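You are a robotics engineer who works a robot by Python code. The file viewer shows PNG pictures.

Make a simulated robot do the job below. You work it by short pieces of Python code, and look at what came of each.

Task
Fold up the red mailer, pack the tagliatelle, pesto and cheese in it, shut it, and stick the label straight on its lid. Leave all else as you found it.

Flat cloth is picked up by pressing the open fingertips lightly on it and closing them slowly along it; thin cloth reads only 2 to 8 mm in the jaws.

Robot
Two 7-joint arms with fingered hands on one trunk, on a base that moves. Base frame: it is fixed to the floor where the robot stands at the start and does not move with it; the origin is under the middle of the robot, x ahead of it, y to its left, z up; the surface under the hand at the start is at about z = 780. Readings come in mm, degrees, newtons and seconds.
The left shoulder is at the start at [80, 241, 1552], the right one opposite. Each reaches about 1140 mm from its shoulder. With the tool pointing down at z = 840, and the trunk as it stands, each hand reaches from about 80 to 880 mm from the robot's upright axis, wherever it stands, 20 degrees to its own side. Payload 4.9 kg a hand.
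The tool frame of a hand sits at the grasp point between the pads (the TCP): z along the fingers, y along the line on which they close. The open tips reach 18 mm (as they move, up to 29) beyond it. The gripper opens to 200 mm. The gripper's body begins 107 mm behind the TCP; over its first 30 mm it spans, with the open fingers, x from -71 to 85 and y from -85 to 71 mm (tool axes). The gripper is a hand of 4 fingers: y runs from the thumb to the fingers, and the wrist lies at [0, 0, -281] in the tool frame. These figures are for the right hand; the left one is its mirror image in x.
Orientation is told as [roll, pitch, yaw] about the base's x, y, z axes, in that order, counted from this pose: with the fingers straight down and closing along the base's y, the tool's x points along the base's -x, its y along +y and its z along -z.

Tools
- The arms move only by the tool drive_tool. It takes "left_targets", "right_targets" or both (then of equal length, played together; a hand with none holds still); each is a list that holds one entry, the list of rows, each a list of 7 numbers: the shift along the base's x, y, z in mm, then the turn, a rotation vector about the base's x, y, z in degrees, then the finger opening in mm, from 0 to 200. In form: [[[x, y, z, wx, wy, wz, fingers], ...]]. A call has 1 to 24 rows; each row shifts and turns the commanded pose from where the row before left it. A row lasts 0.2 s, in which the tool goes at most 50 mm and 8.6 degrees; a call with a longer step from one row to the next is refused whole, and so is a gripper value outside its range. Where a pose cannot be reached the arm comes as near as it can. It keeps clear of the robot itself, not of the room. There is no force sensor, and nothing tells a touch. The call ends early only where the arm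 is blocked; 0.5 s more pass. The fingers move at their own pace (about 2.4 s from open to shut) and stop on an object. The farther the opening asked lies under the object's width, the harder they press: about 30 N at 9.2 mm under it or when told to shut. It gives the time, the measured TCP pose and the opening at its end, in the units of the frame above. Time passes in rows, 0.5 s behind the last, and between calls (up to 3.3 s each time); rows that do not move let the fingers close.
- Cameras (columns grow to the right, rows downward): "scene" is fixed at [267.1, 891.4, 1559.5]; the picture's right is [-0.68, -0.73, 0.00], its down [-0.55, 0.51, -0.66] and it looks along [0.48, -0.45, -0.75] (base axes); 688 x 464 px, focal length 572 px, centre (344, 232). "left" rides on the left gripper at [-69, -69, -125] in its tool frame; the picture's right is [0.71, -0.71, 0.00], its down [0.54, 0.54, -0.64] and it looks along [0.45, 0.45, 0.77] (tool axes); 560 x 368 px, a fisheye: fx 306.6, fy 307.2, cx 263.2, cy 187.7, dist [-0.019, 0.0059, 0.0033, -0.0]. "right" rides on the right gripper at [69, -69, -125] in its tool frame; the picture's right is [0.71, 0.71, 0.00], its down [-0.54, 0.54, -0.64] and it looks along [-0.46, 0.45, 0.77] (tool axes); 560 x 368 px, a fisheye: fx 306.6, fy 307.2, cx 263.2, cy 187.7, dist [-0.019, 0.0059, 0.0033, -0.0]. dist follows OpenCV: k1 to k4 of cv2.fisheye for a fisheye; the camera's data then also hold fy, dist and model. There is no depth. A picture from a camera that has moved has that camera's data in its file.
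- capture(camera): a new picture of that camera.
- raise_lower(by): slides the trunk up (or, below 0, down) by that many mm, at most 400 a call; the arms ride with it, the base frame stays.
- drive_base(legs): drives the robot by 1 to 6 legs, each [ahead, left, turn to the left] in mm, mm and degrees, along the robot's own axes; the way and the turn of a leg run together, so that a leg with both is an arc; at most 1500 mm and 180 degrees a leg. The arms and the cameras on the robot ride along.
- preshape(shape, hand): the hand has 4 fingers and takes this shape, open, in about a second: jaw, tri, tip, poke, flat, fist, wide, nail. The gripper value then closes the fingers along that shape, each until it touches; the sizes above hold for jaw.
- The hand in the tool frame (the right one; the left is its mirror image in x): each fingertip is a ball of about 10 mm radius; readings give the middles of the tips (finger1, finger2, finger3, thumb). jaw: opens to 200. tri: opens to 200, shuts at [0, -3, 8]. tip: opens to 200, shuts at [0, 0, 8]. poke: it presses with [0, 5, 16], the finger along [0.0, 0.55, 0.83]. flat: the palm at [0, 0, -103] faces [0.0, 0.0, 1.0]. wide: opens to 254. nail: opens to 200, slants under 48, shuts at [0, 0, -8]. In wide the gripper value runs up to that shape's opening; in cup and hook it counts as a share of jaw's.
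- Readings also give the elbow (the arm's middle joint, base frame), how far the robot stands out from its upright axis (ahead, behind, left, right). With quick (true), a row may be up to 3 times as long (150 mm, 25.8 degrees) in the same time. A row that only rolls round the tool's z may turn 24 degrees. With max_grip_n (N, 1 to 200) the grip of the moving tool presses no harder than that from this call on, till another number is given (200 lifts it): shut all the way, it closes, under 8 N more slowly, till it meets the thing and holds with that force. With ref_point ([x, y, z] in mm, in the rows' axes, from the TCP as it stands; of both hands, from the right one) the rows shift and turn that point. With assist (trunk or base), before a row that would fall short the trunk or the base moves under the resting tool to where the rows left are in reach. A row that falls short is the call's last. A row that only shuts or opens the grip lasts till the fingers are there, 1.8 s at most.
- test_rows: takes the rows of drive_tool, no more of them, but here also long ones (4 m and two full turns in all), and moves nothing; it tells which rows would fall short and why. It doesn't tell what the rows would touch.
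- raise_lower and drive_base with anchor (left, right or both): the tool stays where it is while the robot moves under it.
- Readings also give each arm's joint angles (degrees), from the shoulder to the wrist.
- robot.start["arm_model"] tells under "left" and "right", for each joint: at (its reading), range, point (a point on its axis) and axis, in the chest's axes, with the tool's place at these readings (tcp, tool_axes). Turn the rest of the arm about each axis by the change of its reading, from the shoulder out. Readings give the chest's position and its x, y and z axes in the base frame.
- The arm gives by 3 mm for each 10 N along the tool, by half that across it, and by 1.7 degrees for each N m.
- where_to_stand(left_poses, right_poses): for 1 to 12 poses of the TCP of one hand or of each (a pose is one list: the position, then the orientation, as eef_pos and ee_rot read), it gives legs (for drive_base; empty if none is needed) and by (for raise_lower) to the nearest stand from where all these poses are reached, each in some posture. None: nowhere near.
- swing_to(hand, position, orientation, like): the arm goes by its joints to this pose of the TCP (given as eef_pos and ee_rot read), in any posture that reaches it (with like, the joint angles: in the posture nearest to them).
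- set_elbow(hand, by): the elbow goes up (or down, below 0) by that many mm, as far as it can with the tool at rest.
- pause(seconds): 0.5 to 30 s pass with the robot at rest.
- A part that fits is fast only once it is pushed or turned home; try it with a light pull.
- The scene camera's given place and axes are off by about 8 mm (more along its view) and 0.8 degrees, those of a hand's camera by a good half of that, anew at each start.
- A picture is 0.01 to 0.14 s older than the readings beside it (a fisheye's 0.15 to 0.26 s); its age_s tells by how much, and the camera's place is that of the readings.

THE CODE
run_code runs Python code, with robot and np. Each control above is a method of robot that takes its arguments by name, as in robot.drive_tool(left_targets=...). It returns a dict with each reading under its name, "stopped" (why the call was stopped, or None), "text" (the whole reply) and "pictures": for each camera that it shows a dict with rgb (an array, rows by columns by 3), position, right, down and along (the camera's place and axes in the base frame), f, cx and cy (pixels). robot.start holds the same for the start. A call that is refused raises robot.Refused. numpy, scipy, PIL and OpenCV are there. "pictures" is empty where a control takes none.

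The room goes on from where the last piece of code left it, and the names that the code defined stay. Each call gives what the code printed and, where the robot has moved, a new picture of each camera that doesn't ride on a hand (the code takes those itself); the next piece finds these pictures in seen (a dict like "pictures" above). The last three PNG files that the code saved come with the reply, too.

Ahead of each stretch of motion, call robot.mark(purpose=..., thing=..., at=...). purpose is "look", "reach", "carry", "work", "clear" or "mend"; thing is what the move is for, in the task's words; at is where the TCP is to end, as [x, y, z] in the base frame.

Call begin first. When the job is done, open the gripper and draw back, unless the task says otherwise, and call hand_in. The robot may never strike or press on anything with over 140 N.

Request:
begin()

```text
The code runs in /workdir/runs/start0.
time_s: 0.0
left_eef_pos: [654.1, 274.5, 993.9]
left_ee_rot: [0.0, 0.0, 0.0]
left_gripper_width: 199.9
left_shape: jaw
left_fingertips: [[-109.4, 0.3, 8.0], [-0.1, 110.0, 8.3], [109.8, -0.4, 8.1], [0.4, -109.7, 8.5]]
left_joint angles: [-4.1, 18.2, 9.4, 97.0, -3.2, -114.8, 83.8]
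left_elbow: [258.5, 237.0, 1141.5]
right_eef_pos: [679.2, -256.3, 968.4]
right_ee_rot: [-0.1, 0.1, 0.0]
right_gripper_width: 199.8
right_shape: jaw
right_fingertips: [[108.8, 0.8, 8.5], [0.4, 108.7, 8.6], [-108.7, 0.0, 7.5], [-0.7, -109.6, 8.0]]
right_joint angles: [27.2, 23.2, -34.6, 90.4, 13.7, -109.1, -80.2]
right_elbow: [276.7, -315.3, 1154.0]
trunk travel left (down, up): [-570.0, 270.0]
robot x, y, heading: [-1.0, -3.8, -0.0]
stands out: [799.0, 300.0, 396.0, 384.0]
chest position: [6.4, 0.0, 1551.5]
chest axes: [[1.0, 0.0, -0.0042], [0.0, 1.0, 0.0002], [0.0042, -0.0002, 1.0]]
at 0 s; pictures: scene
```

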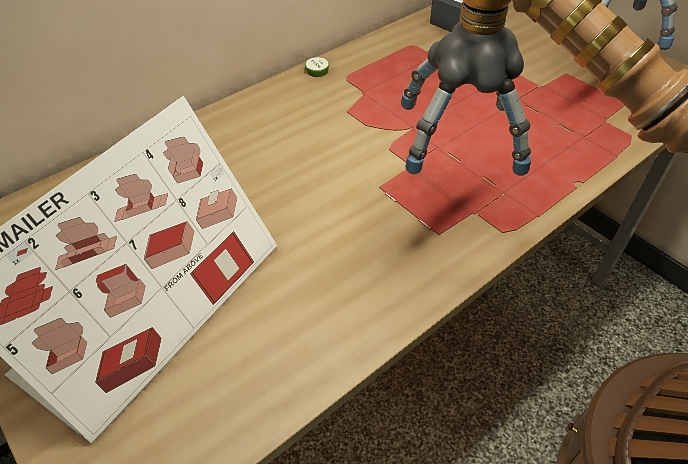

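```python
from PIL import Image
import cv2, json
print(robot.start.keys())
for k,v in robot.start.items():
    if k not in('pictures',): print(k, str(v)[:1500])
P={}
for c in ['scene','left','right']:
    r=robot.capture(camera=c)
    P[c]=r['pictures'][c]
    print(c,{k:v for k,v in P[c].items() if k!='rgb'})
    im=Image.fromarray(P[c]['rgb']); im=im.resize((im.width*2,im.height*2),Image.LANCZOS); im.save(f'{c}0.png')
```

```text
dict_keys(['stopped', 'text', 'time_s', 'left_eef_pos', 'left_ee_rot', 'left_gripper_width', 'left_shape', 'left_fingertips', 'left_joint angles', 'left_elbow', 'right_eef_pos', 'right_ee_rot', 'right_gripper_width', 'right_shape', 'right_fingertips', 'right_joint angles', 'right_elbow', 'trunk travel left (down, up)', 'robot x, y, heading', 'stands out', 'chest position', 'chest axes', 'pictures', 'arm_model'])
stopped None
text time_s: 0.0
left_eef_pos: [654.1, 274.5, 993.9]
left_ee_rot: [0.0, 0.0, 0.0]
left_gripper_width: 199.9
left_shape: jaw
left_fingertips: [[-109.4, 0.3, 8.0], [-0.1, 110.0, 8.3], [109.8, -0.4, 8.1], [0.4, -109.7, 8.5]]
left_joint angles: [-4.1, 18.2, 9.4, 97.0, -3.2, -114.8, 83.8]
left_elbow: [258.5, 237.0, 1141.5]
right_eef_pos: [679.2, -256.3, 968.4]
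right_ee_rot: [-0.1, 0.1, 0.0]
right_gripper_width: 199.8
right_shape: jaw
right_fingertips: [[108.8, 0.8, 8.5], [0.4, 108.7, 8.6], [-108.7, 0.0, 7.5], [-0.7, -109.6, 8.0]]
right_joint angles: [27.2, 23.2, -34.6, 90.4, 13.7, -109.1, -80.2]
right_elbow: [276.7, -315.3, 1154.0]
trunk travel left (down, up): [-570.0, 270.0]
robot x, y, heading: [-1.0, -3.8, -0.0]
stands out: [799.0, 300.0, 396.0, 384.0]
chest position: [6.4, 0.0, 1551.5]
chest axes: [[1.0, 0.0, -0.0042], [0.0, 1.0, 0.0002], [0.0042, -0.0002, 1.0]]
time_s 0.0
left_eef_pos [654.1, 274.5, 993.9]
left_ee_rot [0.0, 0.0, 0.0]
left_gripper_width 199.9
left_shape jaw
left_fingertips [[-109.4, 0.3, 8.0], [-0.1, 110.0, 8.3], [109.8, -0.4, 8.1], [0.4, -109.7, 8.5]]
left_joint angles [-4.1, 18.2, 9.4, 97.0, -3.2, -114.8, 83.8]
left_elbow [258.5, 237.0, 1141.5]
right_eef_pos [679.2, -256.3, 968.4]
right_ee_rot [-0.1, 0.1, 0.0]
right_gripper_width 199.8
right_shape jaw
right_fingertips [[108.8, 0.8, 8.5], [0.4, 108.7, 8.6], [-108.7, 0.0, 7.5], [-0.7, -109.6, 8.0]]
right_joint angles [27.2, 23.2, -34.6, 90.4, 13.7, -109.1, -80.2]
right_elbow [276.7, -315.3, 1154.0]
trunk travel left (down, up) [-570.0, 270.0]
robot x, y, heading [-1.0, -3.8, -0.0]
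stands out [799.0, 300.0, 396.0, 384.0]
chest position [6.4, 0.0, 1551.5]
chest axes [[1.0, 0.0, -0.0042], [0.0, 1.0, 0.0002], [0.0042, -0.0002, 1.0]]
arm_model {'left': {'at': [-4.11, 18.2, 9.43, 97.04, -3.22, -114.79, 83.77], 'range': [[-107.0, 107.0], [-66.0, 124.0], [-147.0, 147.0], [2.0, 147.0], [-164.0, 164.0], [-115.0, 115.0], [-172.0, 172.0]], 'point': [[73.0, 241.3, 110.7], [73.5, 241.3, 0.4], [115.8, 238.2, -126.9], [253.8, 235.2, -410.9], [390.3, 247.7, -392.0], [642.8, 275.4, -272.4], [643.3, 275.4, -342.4]], 'axis': [[-0.0042, 0.0002, 1.0], [-0.0716, -0.9974, -0.0001], [-0.3156, 0.0226, 0.9486], [0.0844, -0.9951, 0.0518], [-0.8994, -0.0985, -0.426], [0.1084, -0.9941, 0.001], [-0.0075, 0.0002, 1.0]], 'slides': [False, False, False, False, False, False, False], 'tcp': [644.9, 275.3, -553.1], 'tool_axes': [[-1.0, 0.0001, -0.0075], [0.0001, 1.0, -0.0002], [0.0075, -0.0002, -1.0]]}, 'right': {'at': [27.24, 23.22, -34.63, 90.39, 13.69, -109.13, -80.24], 'range': [[-107.0, 107.0], [-66.0, 124.0], [-147.0, 147.0], [2.0, 147.0], [-164.0, 164.0], [-115.0, 115.0], [-172.0, 172.0]], 'point': [[73.0, -240.6, 110.8], [73.5, -240.6, 0.5], [121.0, -264.8, -122.6], [270.5, -314.8, -396.2], [408.2, -301.0, -389.9], [668.8, -256.0, -296.0], [669.3, -256.0, -366.0]], 'axis': [[0.0042, -0.0002, -1.0], [-0.4576, -0.8891, -0.0017], [0.3545, -0.1807, -0.9175], [0.0867, -0.9706, 0.2246], [0.9286, 0.1604, 0.3346], [0.1696, -0.9855, 0.0017], [0.0074, -0.0005, -1.0]], 'slides': [False, False, False, False, False, False, False], 'tcp': [670.9, -256.1, -576.7], 'tool_axes': [[-1.0, -0.0001, -0.0074], [-0.0001, 1.0, -0.0005], [0.0074, -0.0005, -1.0]]}
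scene {'position': array([ 267.1,  891.4, 1559.5]), 'right': array([-0.6827, -0.7307,  0.    ]), 'down': array([-0.55  ,  0.5139, -0.6584]), 'along': array([ 0.481 , -0.4495, -0.7527]), 'f': 571.9, 'cx': 344.0, 'cy': 232.0, 'age_s': 0.082}
left {'position': array([ 722.8,  204.2, 1118.8]), 'right': array([-7.072e-01, -7.070e-01, -2.000e-04]), 'down': array([-0.5406,  0.5406,  0.6446]), 'along': array([-0.4556,  0.456 , -0.7646]), 'f': 306.6, 'cx': 263.2, 'cy': 187.7, 'fy': 307.2, 'dist': array([-0.019 ,  0.0059,  0.0033, -0.    ]), 'model': 'fisheye', 'age_s': 0.195}
right {'position': array([ 610.7, -327. , 1094.8]), 'right': array([-0.7072,  0.7071,  0.0011]), 'down': array([0.5427, 0.5416, 0.642 ]), 'along': array([ 0.4533,  0.4545, -0.7667]), 'f': 306.6, 'cx': 263.2, 'cy': 187.7, 'fy': 307.2, 'dist': array([-0.019 ,  0.0059,  0.0033, -0.    ]), 'model': 'fisheye', 'age_s': 0.181}
at 0 s; pictures: scene0.png, left0.png, right0.png
```

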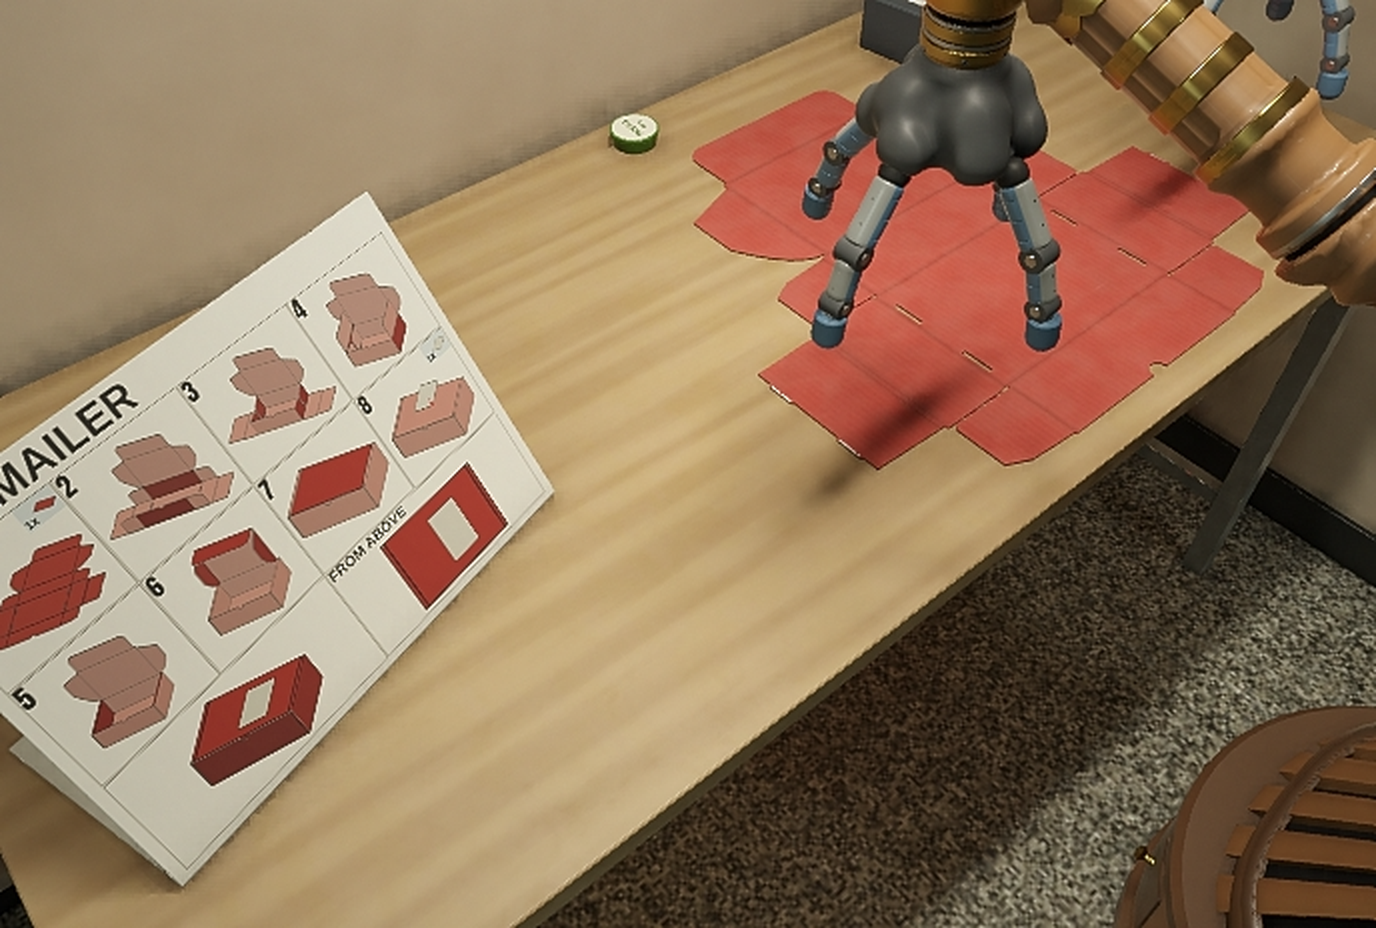

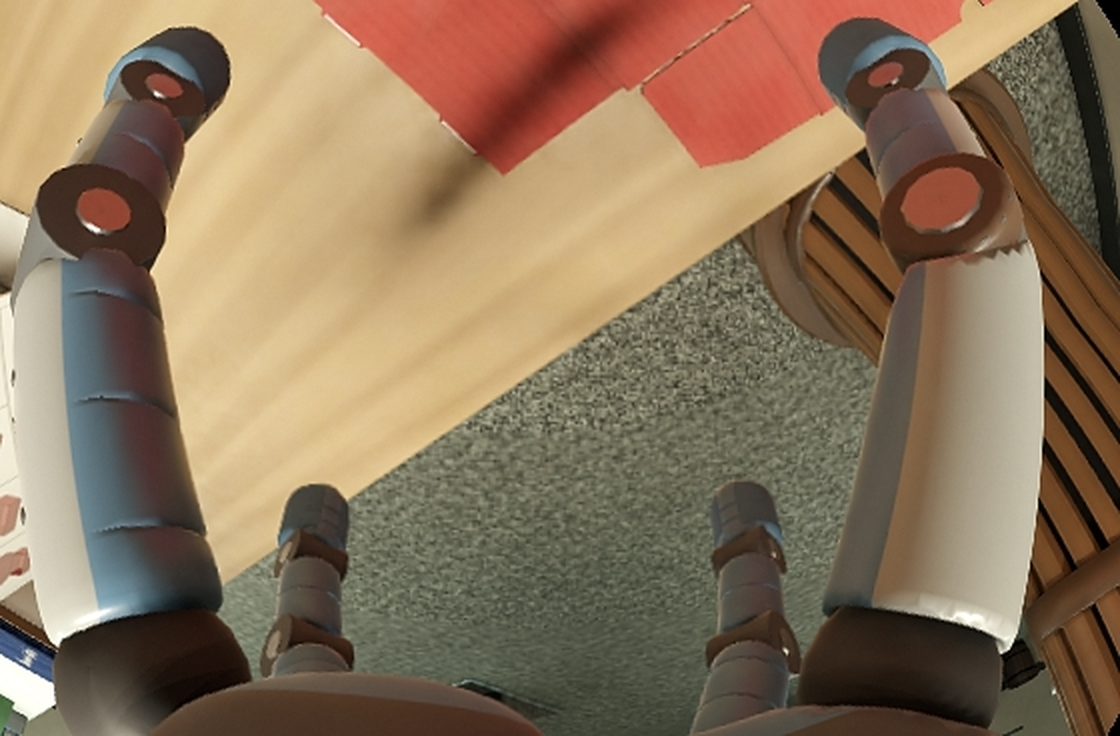

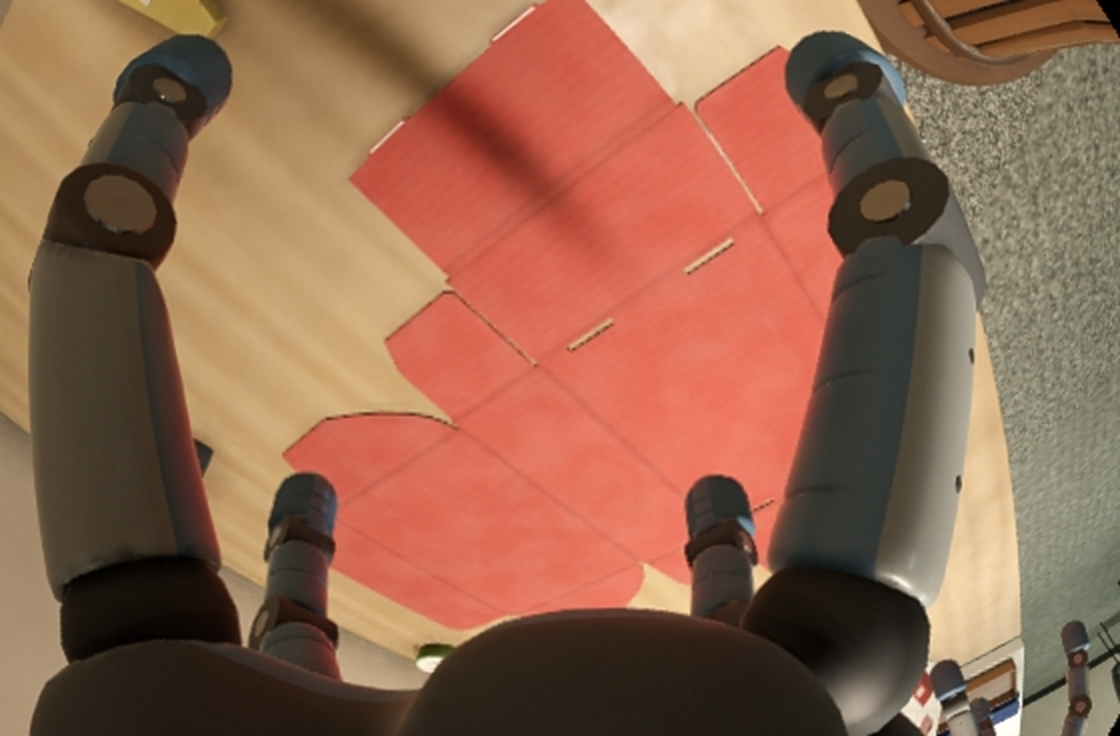

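```python
from scipy.spatial.transform import Rotation as Rot
def ray(p,u,v):
    u=np.asarray(u,float);v=np.asarray(v,float)
    if p.get('model')=='fisheye':
        x=(u-p['cx'])/p['f']; y=(v-p['cy'])/p['fy']
        td=np.hypot(x,y); th=td.copy(); k=p['dist']
        for _ in range(20):
            f=th*(1+k[0]*th**2+k[1]*th**4+k[2]*th**6+k[3]*th**8)-td
            df=1+3*k[0]*th**2+5*k[1]*th**4+7*k[2]*th**6+9*k[3]*th**8
            th=th-f/df
        s=np.where(td>1e-9,np.sin(th)/np.maximum(td,1e-9),1)
        a,b,c=x*s,y*s,np.cos(th)
    else:
        a=(u-p['cx'])/p['f']; b=(v-p['cy'])/p['f']; c=np.ones_like(a)
    d=a[...,None]*p['right']+b[...,None]*p['down']+c[...,None]*p['along']
    return d/np.linalg.norm(d,axis=-1,keepdims=True)
def onz(p,u,v,z=780):
    d=ray(p,u,v); t=(z-p['position'][2])/d[...,2]
    return p['position']+t[...,None]*d
def proj(p,X):
    X=np.asarray(X,float)-p['position']
    a=X@p['right'];b=X@p['down'];c=X@p['along']
    if p.get('model')=='fisheye':
        r=np.hypot(a,b); th=np.arctan2(r,c); k=p['dist']
        td=th*(1+k[0]*th**2+k[1]*th**4+k[2]*th**6+k[3]*th**8)
        s=td/np.maximum(r,1e-9)
        return np.stack([p['cx']+p['f']*a*s,p['cy']+p['fy']*b*s],-1)
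    return np.stack([p['cx']+p['f']*a/c,p['cy']+p['f']*b/c],-1)
def topdown(p,xr=(400,1250),yr=(-600,600),z=780,s=1.0,grid=50):
    # picture: up = +x, left = +y
    xs=np.arange(xr[1],xr[0],-1/s); ys=np.arange(yr[1],yr[0],-1/s)
    X,Y=np.meshgrid(xs,ys,indexing='ij')
    uv=proj(p,np.stack([X,Y,np.full_like(X,z)],-1)).astype(np.float32)
    im=cv2.remap(p['rgb'],uv[...,0],uv[...,1],cv2.INTER_CUBIC)
    if grid:
        for x in range(int(np.ceil(xr[0]/grid))*grid,int(xr[1]),grid):
            r=int((xr[1]-x)*s); cv2.line(im,(0,r),(12,r),(0,0,255),1); cv2.putText(im,str(x),(14,r+4),0,0.4,(0,0,255),1)
            for y in range(int(np.ceil(yr[0]/grid))*grid,int(yr[1]),grid):
                c=int((yr[1]-y)*s); cv2.circle(im,(c,r),1,(0,0,255),-1)
        for y in range(int(np.ceil(yr[0]/grid))*grid,int(yr[1]),grid):
            c=int((yr[1]-y)*s); cv2.putText(im,str(y),(c-14,12),0,0.4,(0,0,255),1)
    return im
def save(im,n): Image.fromarray(im).save(n)
save(topdown(P['scene'],(400,1300),(-650,600),s=1.1),'a.png')
save(topdown(P['right'],(400,1300),(-650,600),s=1.1),'b.png')
# the card
src=np.float32([[183,96.5],[277,247],[91,442],[-50,285]])
c=P['scene']['rgb']
im=Image.fromarray(c[85:450,0:290]).resize((290*4,365*4),Image.LANCZOS); im.save('c.png')
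```

```text
at 0 s; pictures: a.png, b.png, c.png
```

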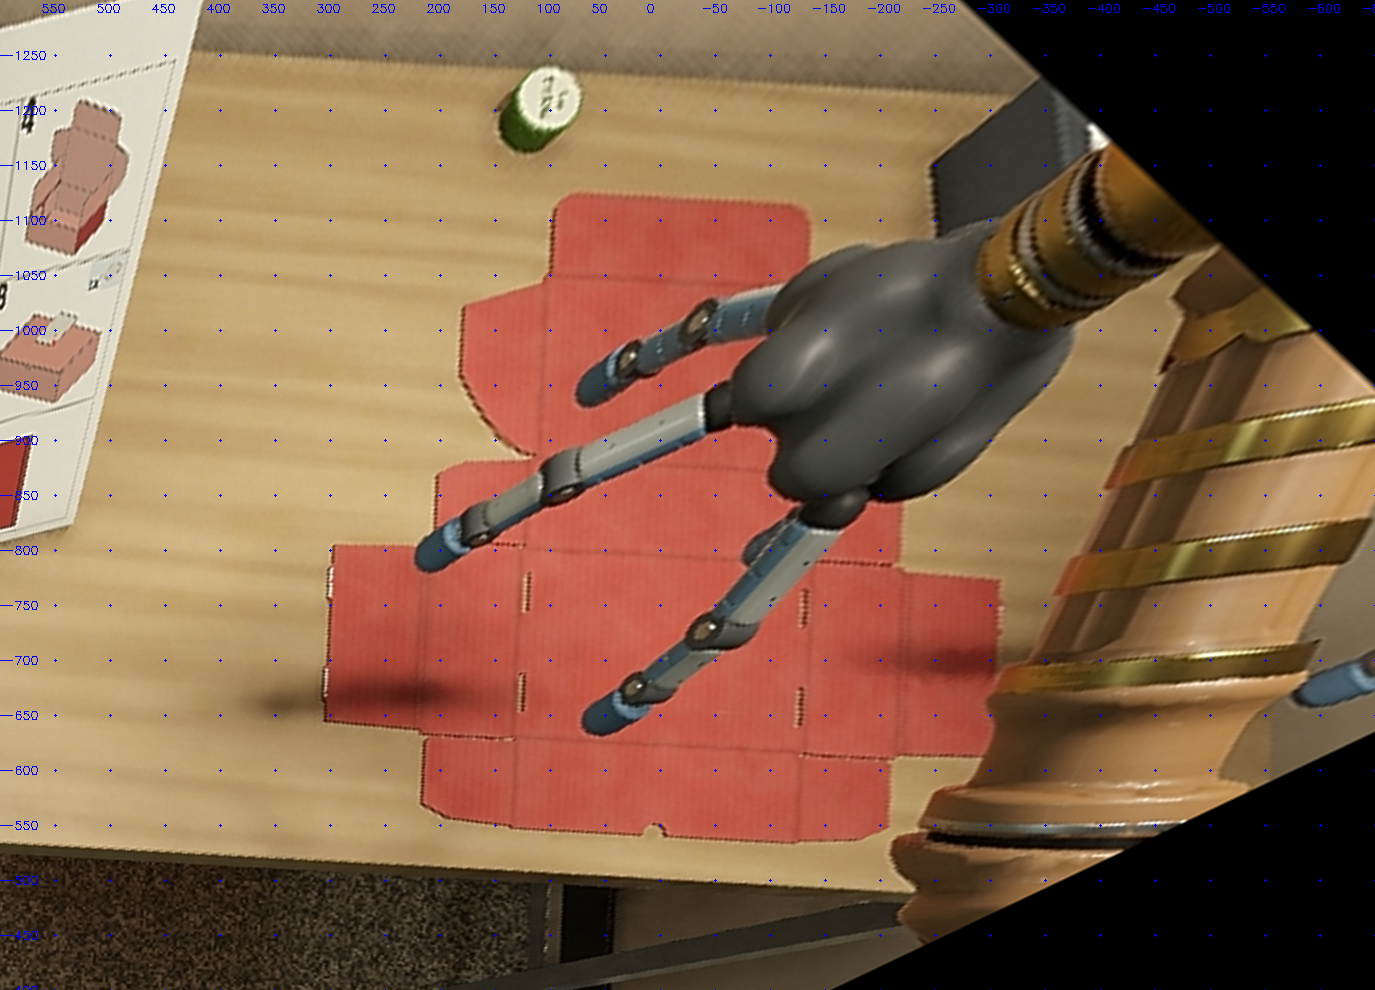

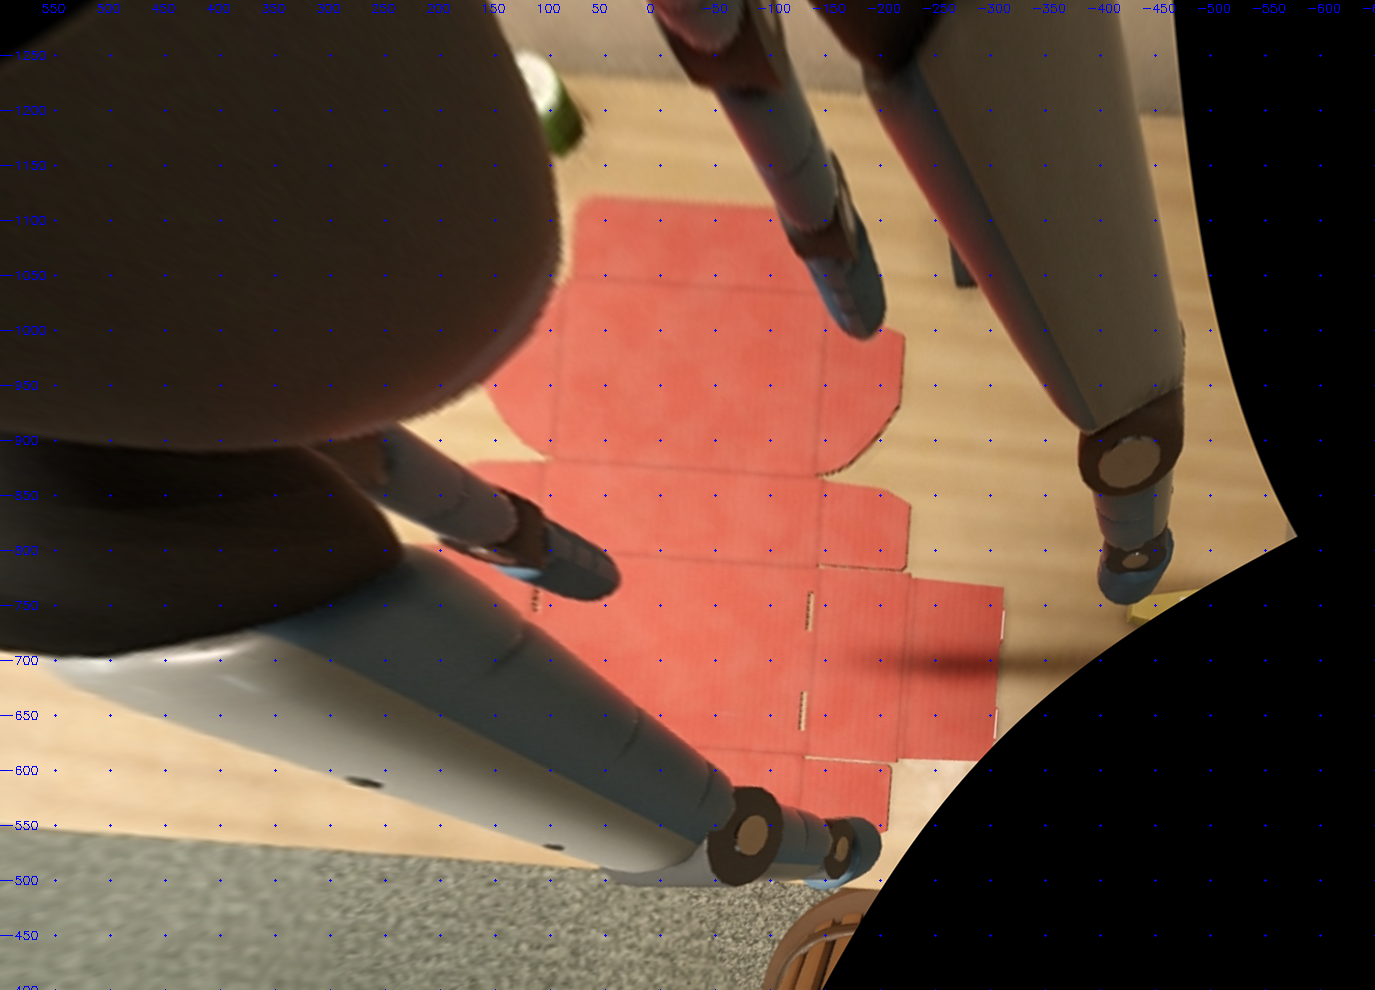

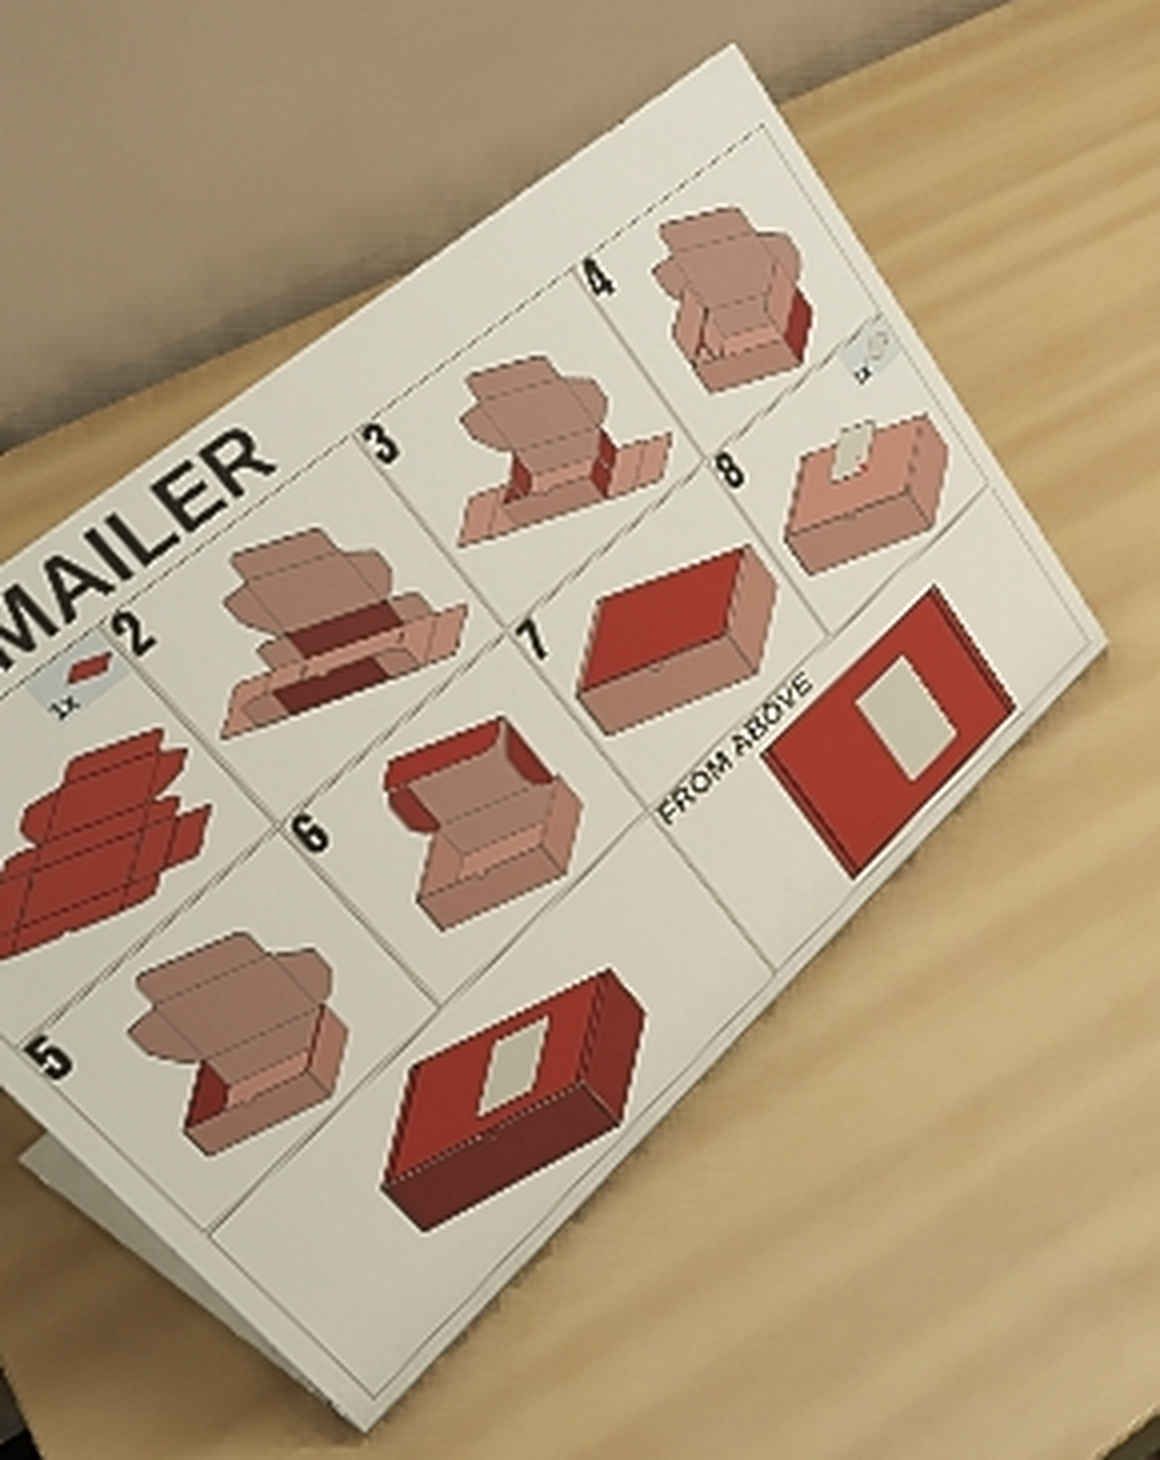

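```python
p=P['scene']
A=onz(p,277,247); B=onz(p,91.5,442); d=ray(p,183.5,96.)
e=(B-A)/np.linalg.norm(B-A)
t=((A-p['position'])@e)/(d@e); C=p['position']+t*d
print(A,B,C,np.linalg.norm(B-A),np.linalg.norm(C-A))
W=np.linalg.norm(B-A);H=np.linalg.norm(C-A)
s=3.0
uu,vv=np.meshgrid(np.linspace(0,1,int(W*s)),np.linspace(0,1,int(H*s)))
X=B+(A-B)*uu[...,None]+(C-A)*(1-vv[...,None])
uv=proj(p,X).astype(np.float32)
ims=[robot.capture(camera='scene')['pictures']['scene']['rgb'].astype(np.float32) for _ in range(6)]
avg=np.mean(ims,0).astype(np.uint8)
save(cv2.remap(avg,uv[...,0],uv[...,1],cv2.INTER_LANCZOS4),'a.png')
Image.fromarray(avg[0:130,280:560]).resize((280*5,130*5),Image.LANCZOS).save('b.png')
save(topdown(P['left'],(400,1300),(-350,900),s=1.1),'c.png')
```

```text
[820.42065691 536.64498051 780.        ] [722.08883488 939.85269019 780.        ] [ 966.42220481  572.2509421  1040.58853979] 415.0248238011453 300.8165945528401
at 0 s; pictures: a.png, b.png, c.png
```

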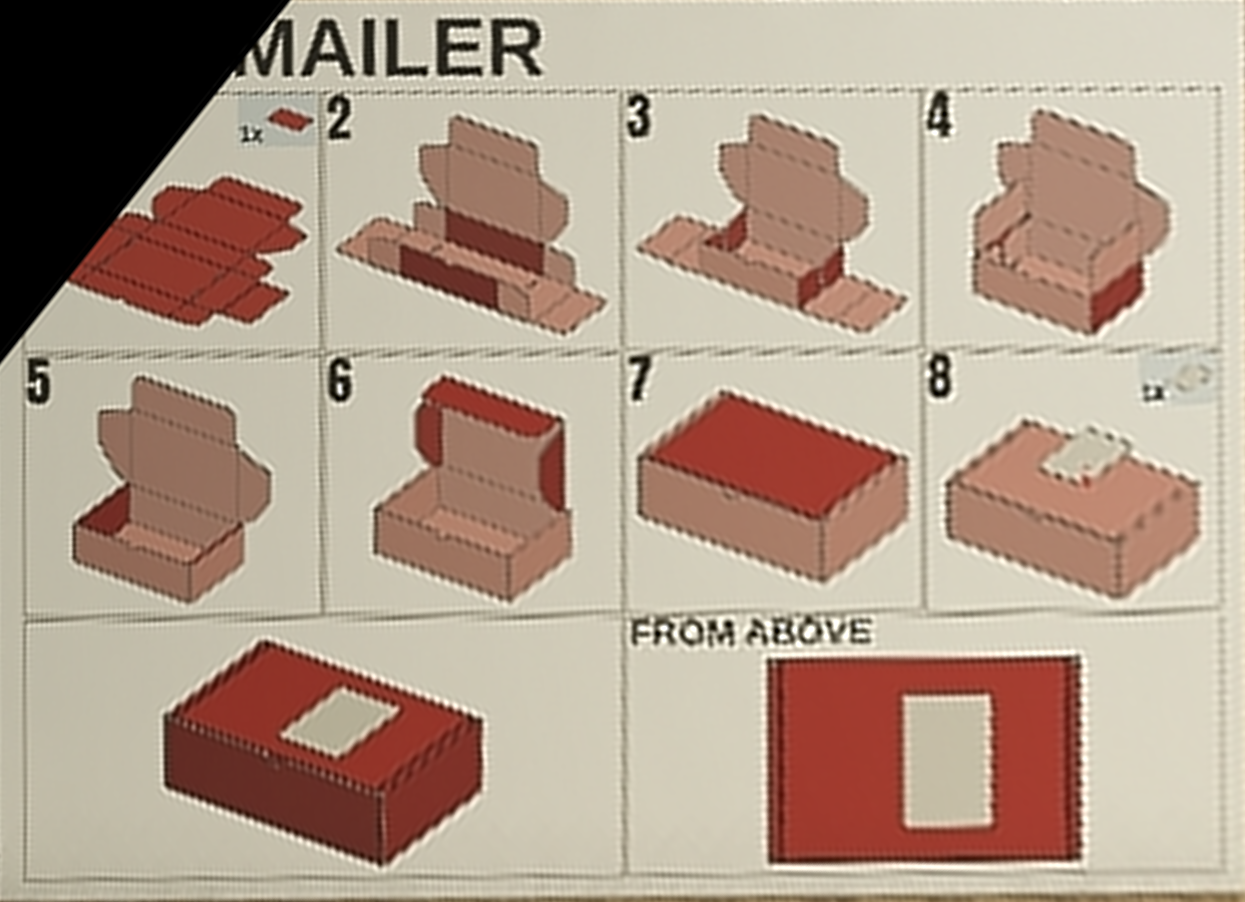

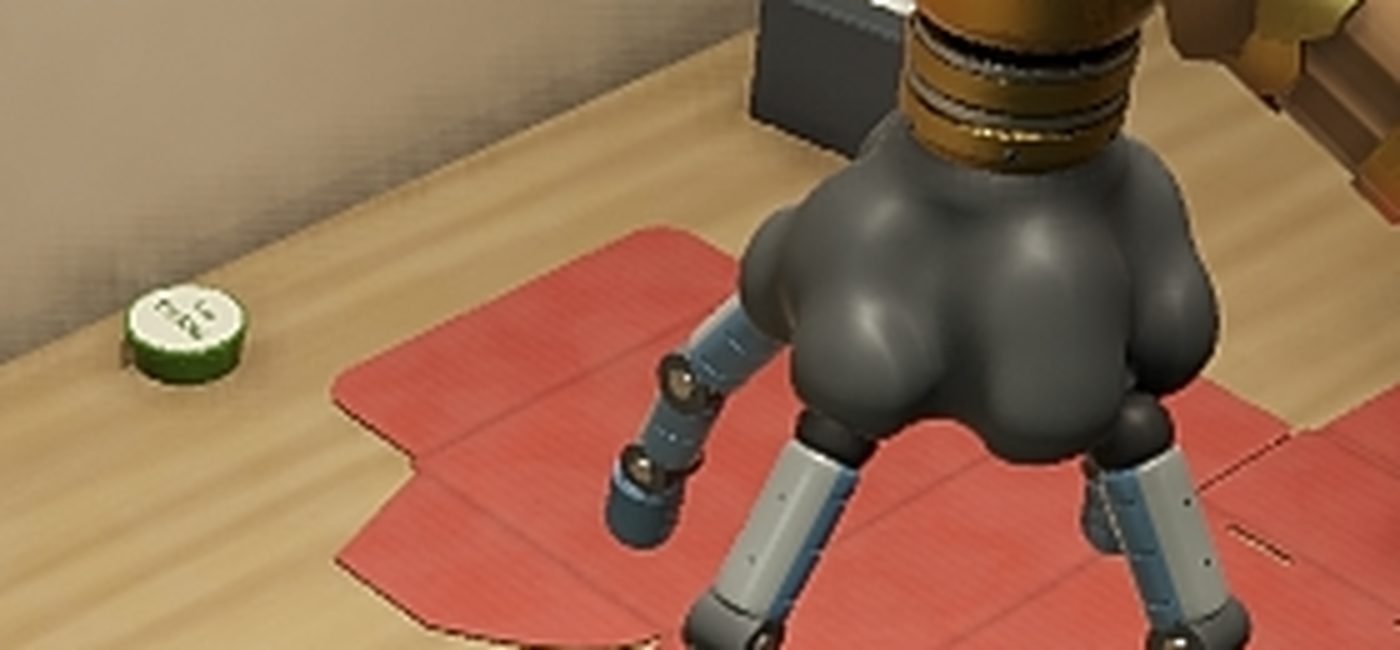

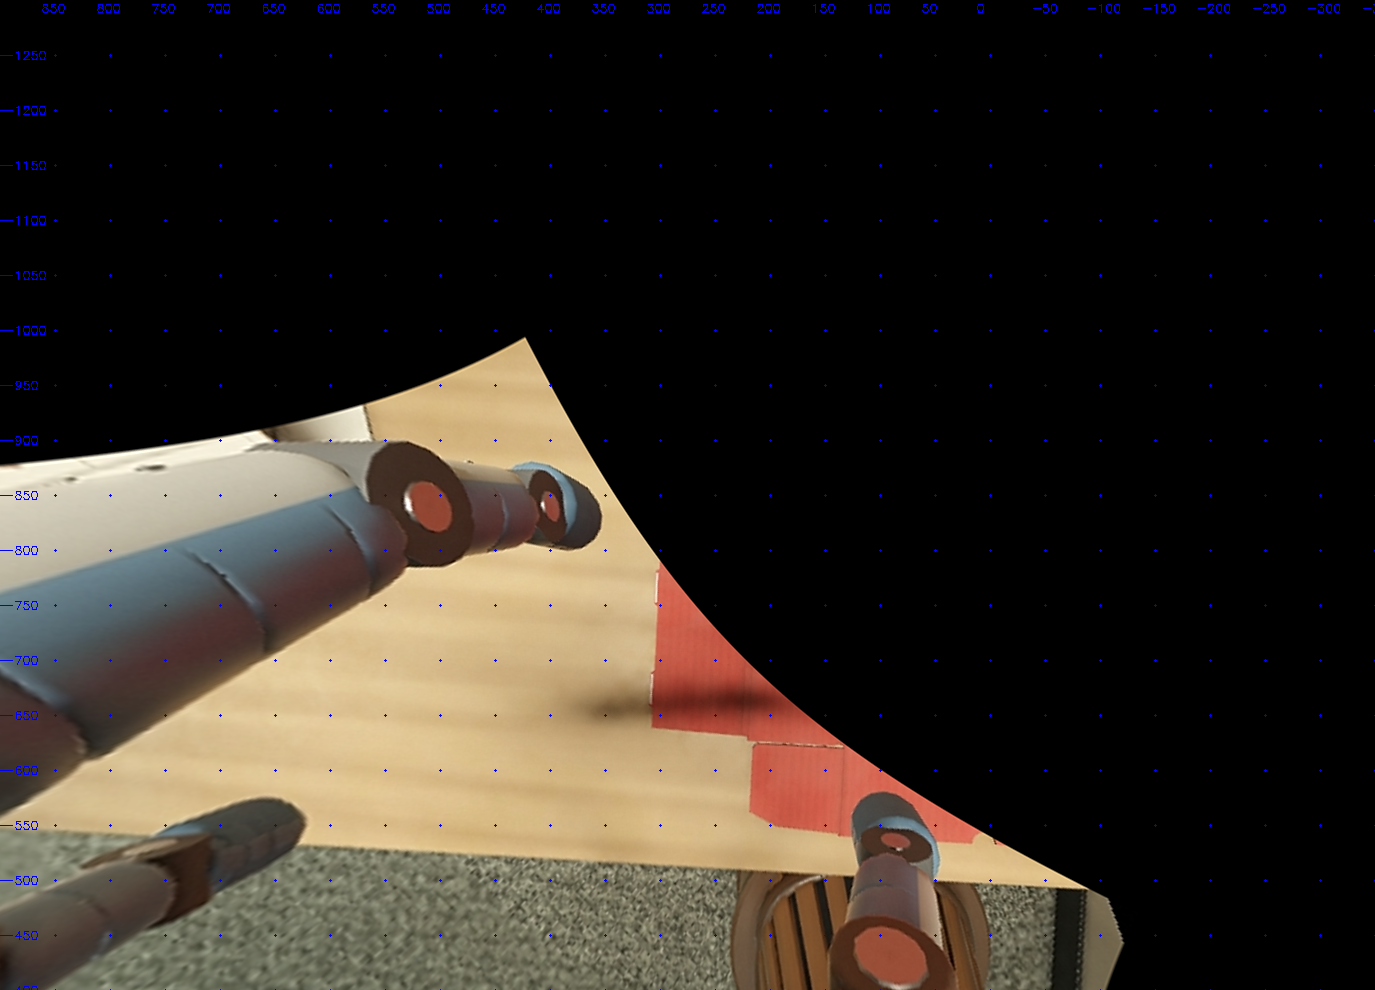

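```python
import os
print([m for m in dir(robot) if not m.startswith('_')])
def capavg(c,n=4):
    ps=[robot.capture(camera=c)['pictures'][c] for _ in range(n)]
    p=dict(ps[-1]); p['rgb']=np.mean([q['rgb'].astype(np.float32) for q in ps],0).round().astype(np.uint8); return p
S0=capavg('scene',6);R0=capavg('right',6);L0=capavg('left',6)
def crop(p,x0,y0,x1,y1,s,n,grid=True):
    im=cv2.resize(p['rgb'][y0:y1,x0:x1],None,fx=s,fy=s,interpolation=cv2.INTER_CUBIC)
    if grid:
        st=10 if s>=5 else 20
        for u in range((x0//st+1)*st,x1,st):
            c=int((u-x0+.5)*s); cv2.line(im,(c,0),(c,6),(0,255,255),1); cv2.putText(im,str(u),(c-12,18),0,0.38,(0,255,255),1)
        for v in range((y0//st+1)*st,y1,st):
            r=int((v-y0+.5)*s); cv2.line(im,(0,r),(6,r),(0,255,255),1); cv2.putText(im,str(v),(8,r+4),0,0.38,(0,255,255),1)
    if n: save(im,n)
    return im
crop(R0,130,0,420,230,5,'a.png'); crop(L0,140,0,500,110,4,'b.png'); crop(S0,330,30,650,245,4,'c.png')
```

```text
['Refused', 'start']
at 0 s; pictures: a.png, b.png, c.png
```

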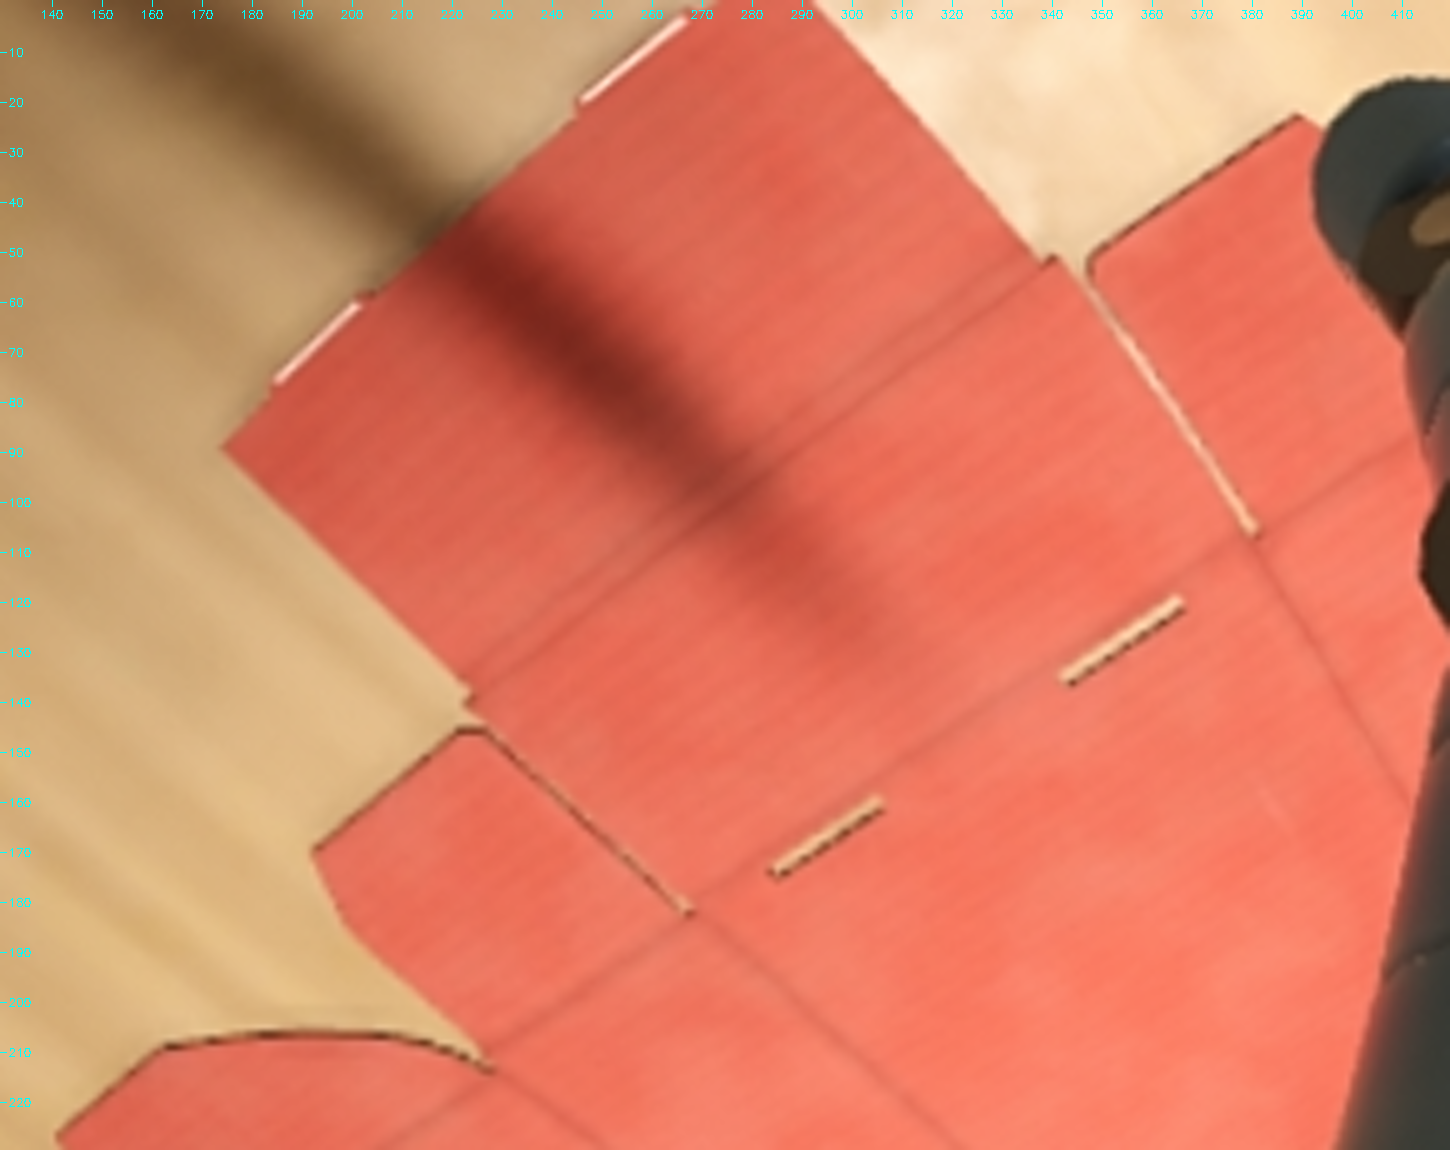

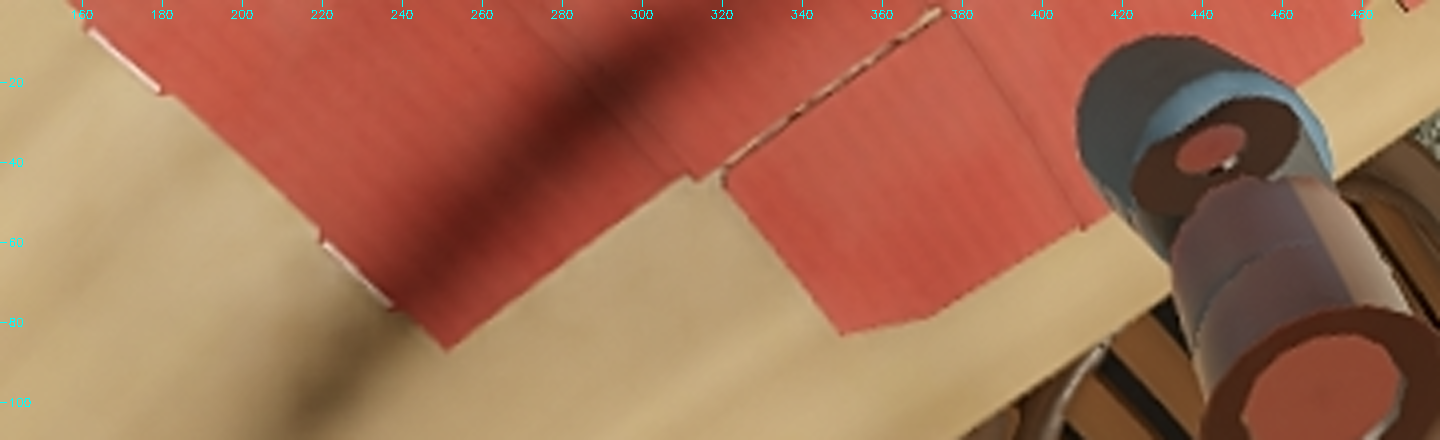

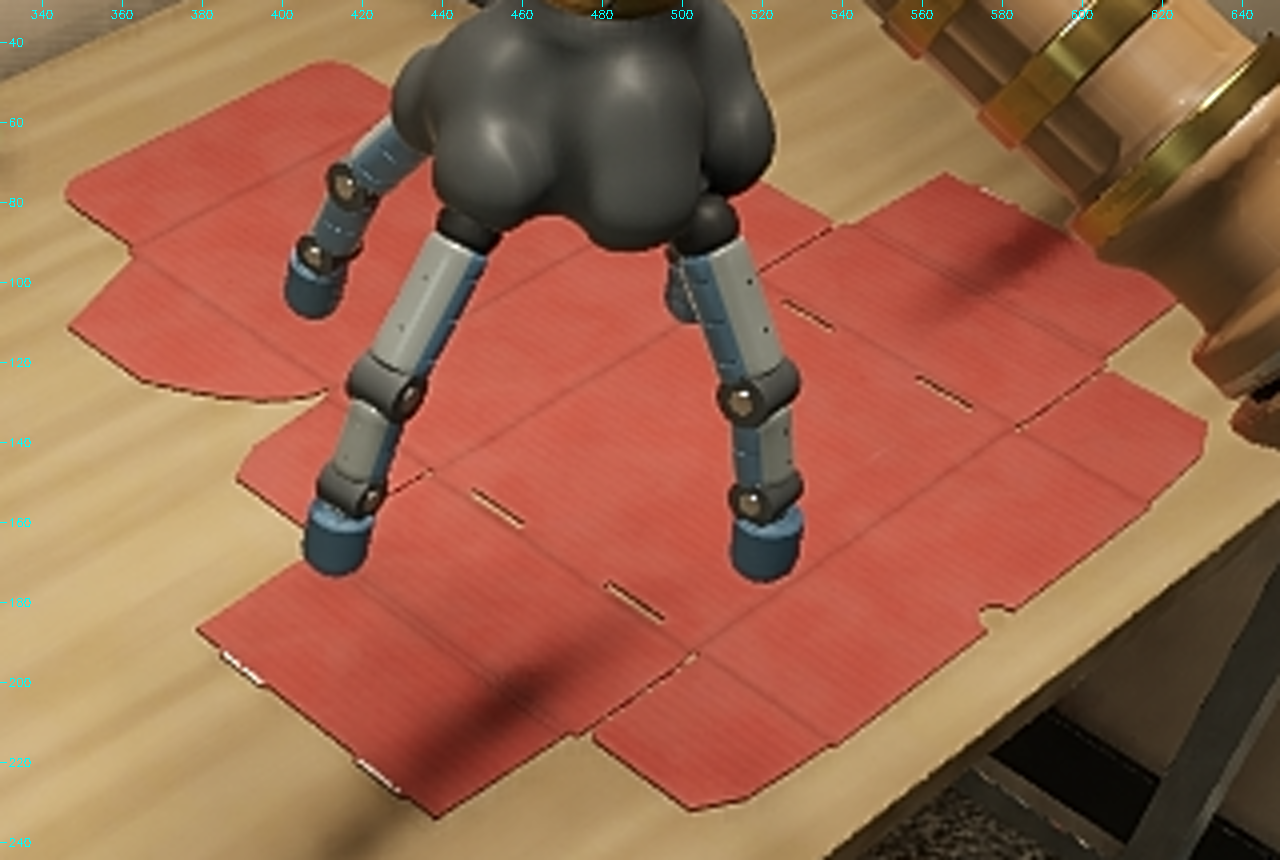

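```python
from scipy.optimize import least_squares
def cp(x0,y0,s,X,Y): return (x0+X/s-0.5,y0+Y/s-0.5)
# name,(fsign,side)
obsR=[('slit',1,-1,690,912),('slit',-1,-1,1256,535),('slot',1,-1,826,837),('slot',-1,-1,1123,641),('otop',1,-1,463,705),('otop',-1,-1,1055,255),('iend',1,-1,220,446),
('eartip',1,-1,312,852),('eartip',-1,-1,1298,115),('droot',1,-1,495,1072),('dcurve',1,-1,163,1047),('dfront',1,-1,55,1137),('earch',1,-1,345,925)]
obsL=[('slit',-1,1,942,10),('otop',-1,1,697,181),('iend',-1,1,447,351),('eartip',-1,1,842,335),('earch',-1,1,930,317),('ftop',-1,1,1083,230)]
obsS=[('slit',-1,1,696,655),('slit',1,1,432,471),('slit',-1,-1,1017,429),('slot',1,1,498,508),('slot',-1,1,635,601),('slot',1,-1,807,314),('slot',-1,-1,944,392),
('iend',1,1,197,630),('iend',-1,1,437,816),('iend',1,-1,945,173),('otop',-1,1,577,736),('otop',-1,-1,1108,360),('otop',1,-1,850,224),
('eartip',-1,1,693,809),('earch',-1,1,748,797),('eartip',-1,-1,1206,423),('earch',-1,-1,1203,454),('ftop',-1,1,833,746),('ftop',-1,-1,1148,505),('eartip',1,1,237,479),('earch',1,1,255,444),
('dfront',1,1,69,328),('dcurve',1,1,141,381),('droot',1,1,328,389),('lidf',1,1,132,250)]
OB=[(R0,'right',n,f,s,cp(130,0,5,X,Y)) for n,f,s,X,Y in obsR]+[(L0,'left',n,f,s,cp(140,0,4,X,Y)) for n,f,s,X,Y in obsL]+[(S0,'scene',n,f,s,cp(330,30,4,X,Y)) for n,f,s,X,Y in obsS]
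names=sorted(set(o[2] for o in OB))
init=dict(slit=(85,130),slot=(45,125),otop=(85,213),iend=(80,300),eartip=(150,210),earch=(162,190),ftop=(165,130),droot=(168,120),dcurve=(240,195),dfront=(300,195),lidf=(335,118))
def corr(p,c):
    # c: 3 shift (cam axes), 3 rot (cam axes, deg)
    M=np.stack([p['right'],p['down'],p['along']],1)
    U,_,Vt=np.linalg.svd(M);M=U@Vt
    M2=M@Rot.from_rotvec(np.radians(c[3:])).as_matrix()
    q=dict(p);q['position']=p['position']+M@c[:3];q['right'],q['down'],q['along']=M2.T
    return q
def unpack(x):
    C={'scene':x[0:6],'left':x[6:12],'right':x[12:18]}
    return C,x[18:22],{n:x[22+2*i:24+2*i] for i,n in enumerate(names)}
def res(x):
    C,(bx,by,bz,th),D=unpack(x); r=[]
    c,s_=np.cos(np.radians(th)),np.sin(np.radians(th))
    for p,cn,n,f,s,uv in OB:
        u,v=f*D[n][0],s*D[n][1]
        X=np.array([bx+c*u-s_*v,by+s_*u+c*v,bz])
        r+=list((proj(corr(p,C[cn]),X)-uv)/0.5)
    r+=list(C['scene']/[5,5,8,.5,.5,.5])+list(C['left']/[3,3,4,.3,.3,.3])+list(C['right']/[3,3,4,.3,.3,.3])+[(bz-782)/4]
    return np.array(r)
x0=np.r_[np.zeros(18),707,-3,782,-3,np.array([init[n] for n in names]).ravel()]
so=least_squares(res,x0)
C,bp,D=unpack(so.x); np.set_printoptions(precision=2,suppress=True,linewidth=160)
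print(C,bp);print(D);print(np.sqrt(np.mean(so.fun[:2*len(OB)]**2))*.5)
print(np.sqrt(np.diag(np.linalg.inv(so.jac.T@so.jac)))[18:])
```

```text
{'scene': array([-1.49,  2.82,  0.55,  0.26,  0.2 ,  0.45]), 'left': array([ 0.08, -3.25,  0.49,  0.21, -0.12,  0.18]), 'right': array([ 1.58,  1.51, -4.43, -0.26,  0.31, -0.5 ])} [704.66  -3.29 782.25  -3.41]
{'dcurve': array([241.27, 195.38]), 'dfront': array([304.08, 195.22]), 'droot': array([170.83, 122.78]), 'earch': array([162.39, 187.05]), 'eartip': array([149.95, 211.26]), 'ftop': array([167.2 , 130.46]), 'iend': array([ 79.7, 302.8]), 'lidf': array([335.58, 120.14]), 'otop': array([ 86.64, 216.43]), 'slit': array([ 87.9, 130.8]), 'slot': array([ 45.6 , 126.37])}
0.3054123645999799
[2.44 2.44 2.51 0.2  1.75 1.32 2.21 1.37 1.29 1.16 1.01 1.09 0.93 1.14 1.08 0.99 0.67 1.56 2.73 1.9  0.6  1.15 0.62 0.89 0.44 0.88]
at 0 s; pictures: none, as the robot has not moved
```

```python
CAL={k:v.copy() for k,v in C.items()}
BOX=np.array(bp)  # x,y,ztop,yaw
def Rz(d): return Rot.from_euler('z',d,degrees=True).as_matrix()
def Rx(d): return Rot.from_euler('x',d,degrees=True).as_matrix()
def Ry(d): return Rot.from_euler('y',d,degrees=True).as_matrix()
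def B2W(p,box=None):
    b=BOX if box is None else box
    return np.asarray(p,float)@Rz(b[3]).T+b[:3]
def W2B(p,box=None):
    b=BOX if box is None else box
    return (np.asarray(p,float)-b[:3])@Rz(b[3])
def boxview(p,ur=(-200,450),vr=(-330,330),w=0,s=2.0,grid=20):
    us=np.arange(ur[1],ur[0],-1/s); vs=np.arange(vr[1],vr[0],-1/s)
    U,V=np.meshgrid(us,vs,indexing='ij')
    uv=proj(p,B2W(np.stack([U,V,np.full_like(U,w)],-1))).astype(np.float32)
    im=cv2.remap(p['rgb'],uv[...,0],uv[...,1],cv2.INTER_CUBIC)
    for x in range(int(np.ceil(ur[0]/grid))*grid,int(ur[1]),grid):
        r=int((ur[1]-x)*s); cv2.putText(im,str(x),(2,r+4),0,0.4,(0,0,255),1)
        for y in range(int(np.ceil(vr[0]/grid))*grid,int(vr[1]),grid):
            c=int((vr[1]-y)*s); cv2.circle(im,(c,r),1,(0,0,255),-1)
    for y in range(int(np.ceil(vr[0]/grid))*grid,int(vr[1]),grid):
        c=int((vr[1]-y)*s); cv2.putText(im,str(y),(c-14,12),0,0.36,(0,0,255),1)
    return im
save(boxview(corr(R0,CAL['right']),(-180,430),(-320,180),s=2.4),'a.png')
save(boxview(corr(S0,CAL['scene']),(-180,430),(-320,320),s=2.2),'b.png')
```

```text
at 0 s; pictures: a.png, b.png
```

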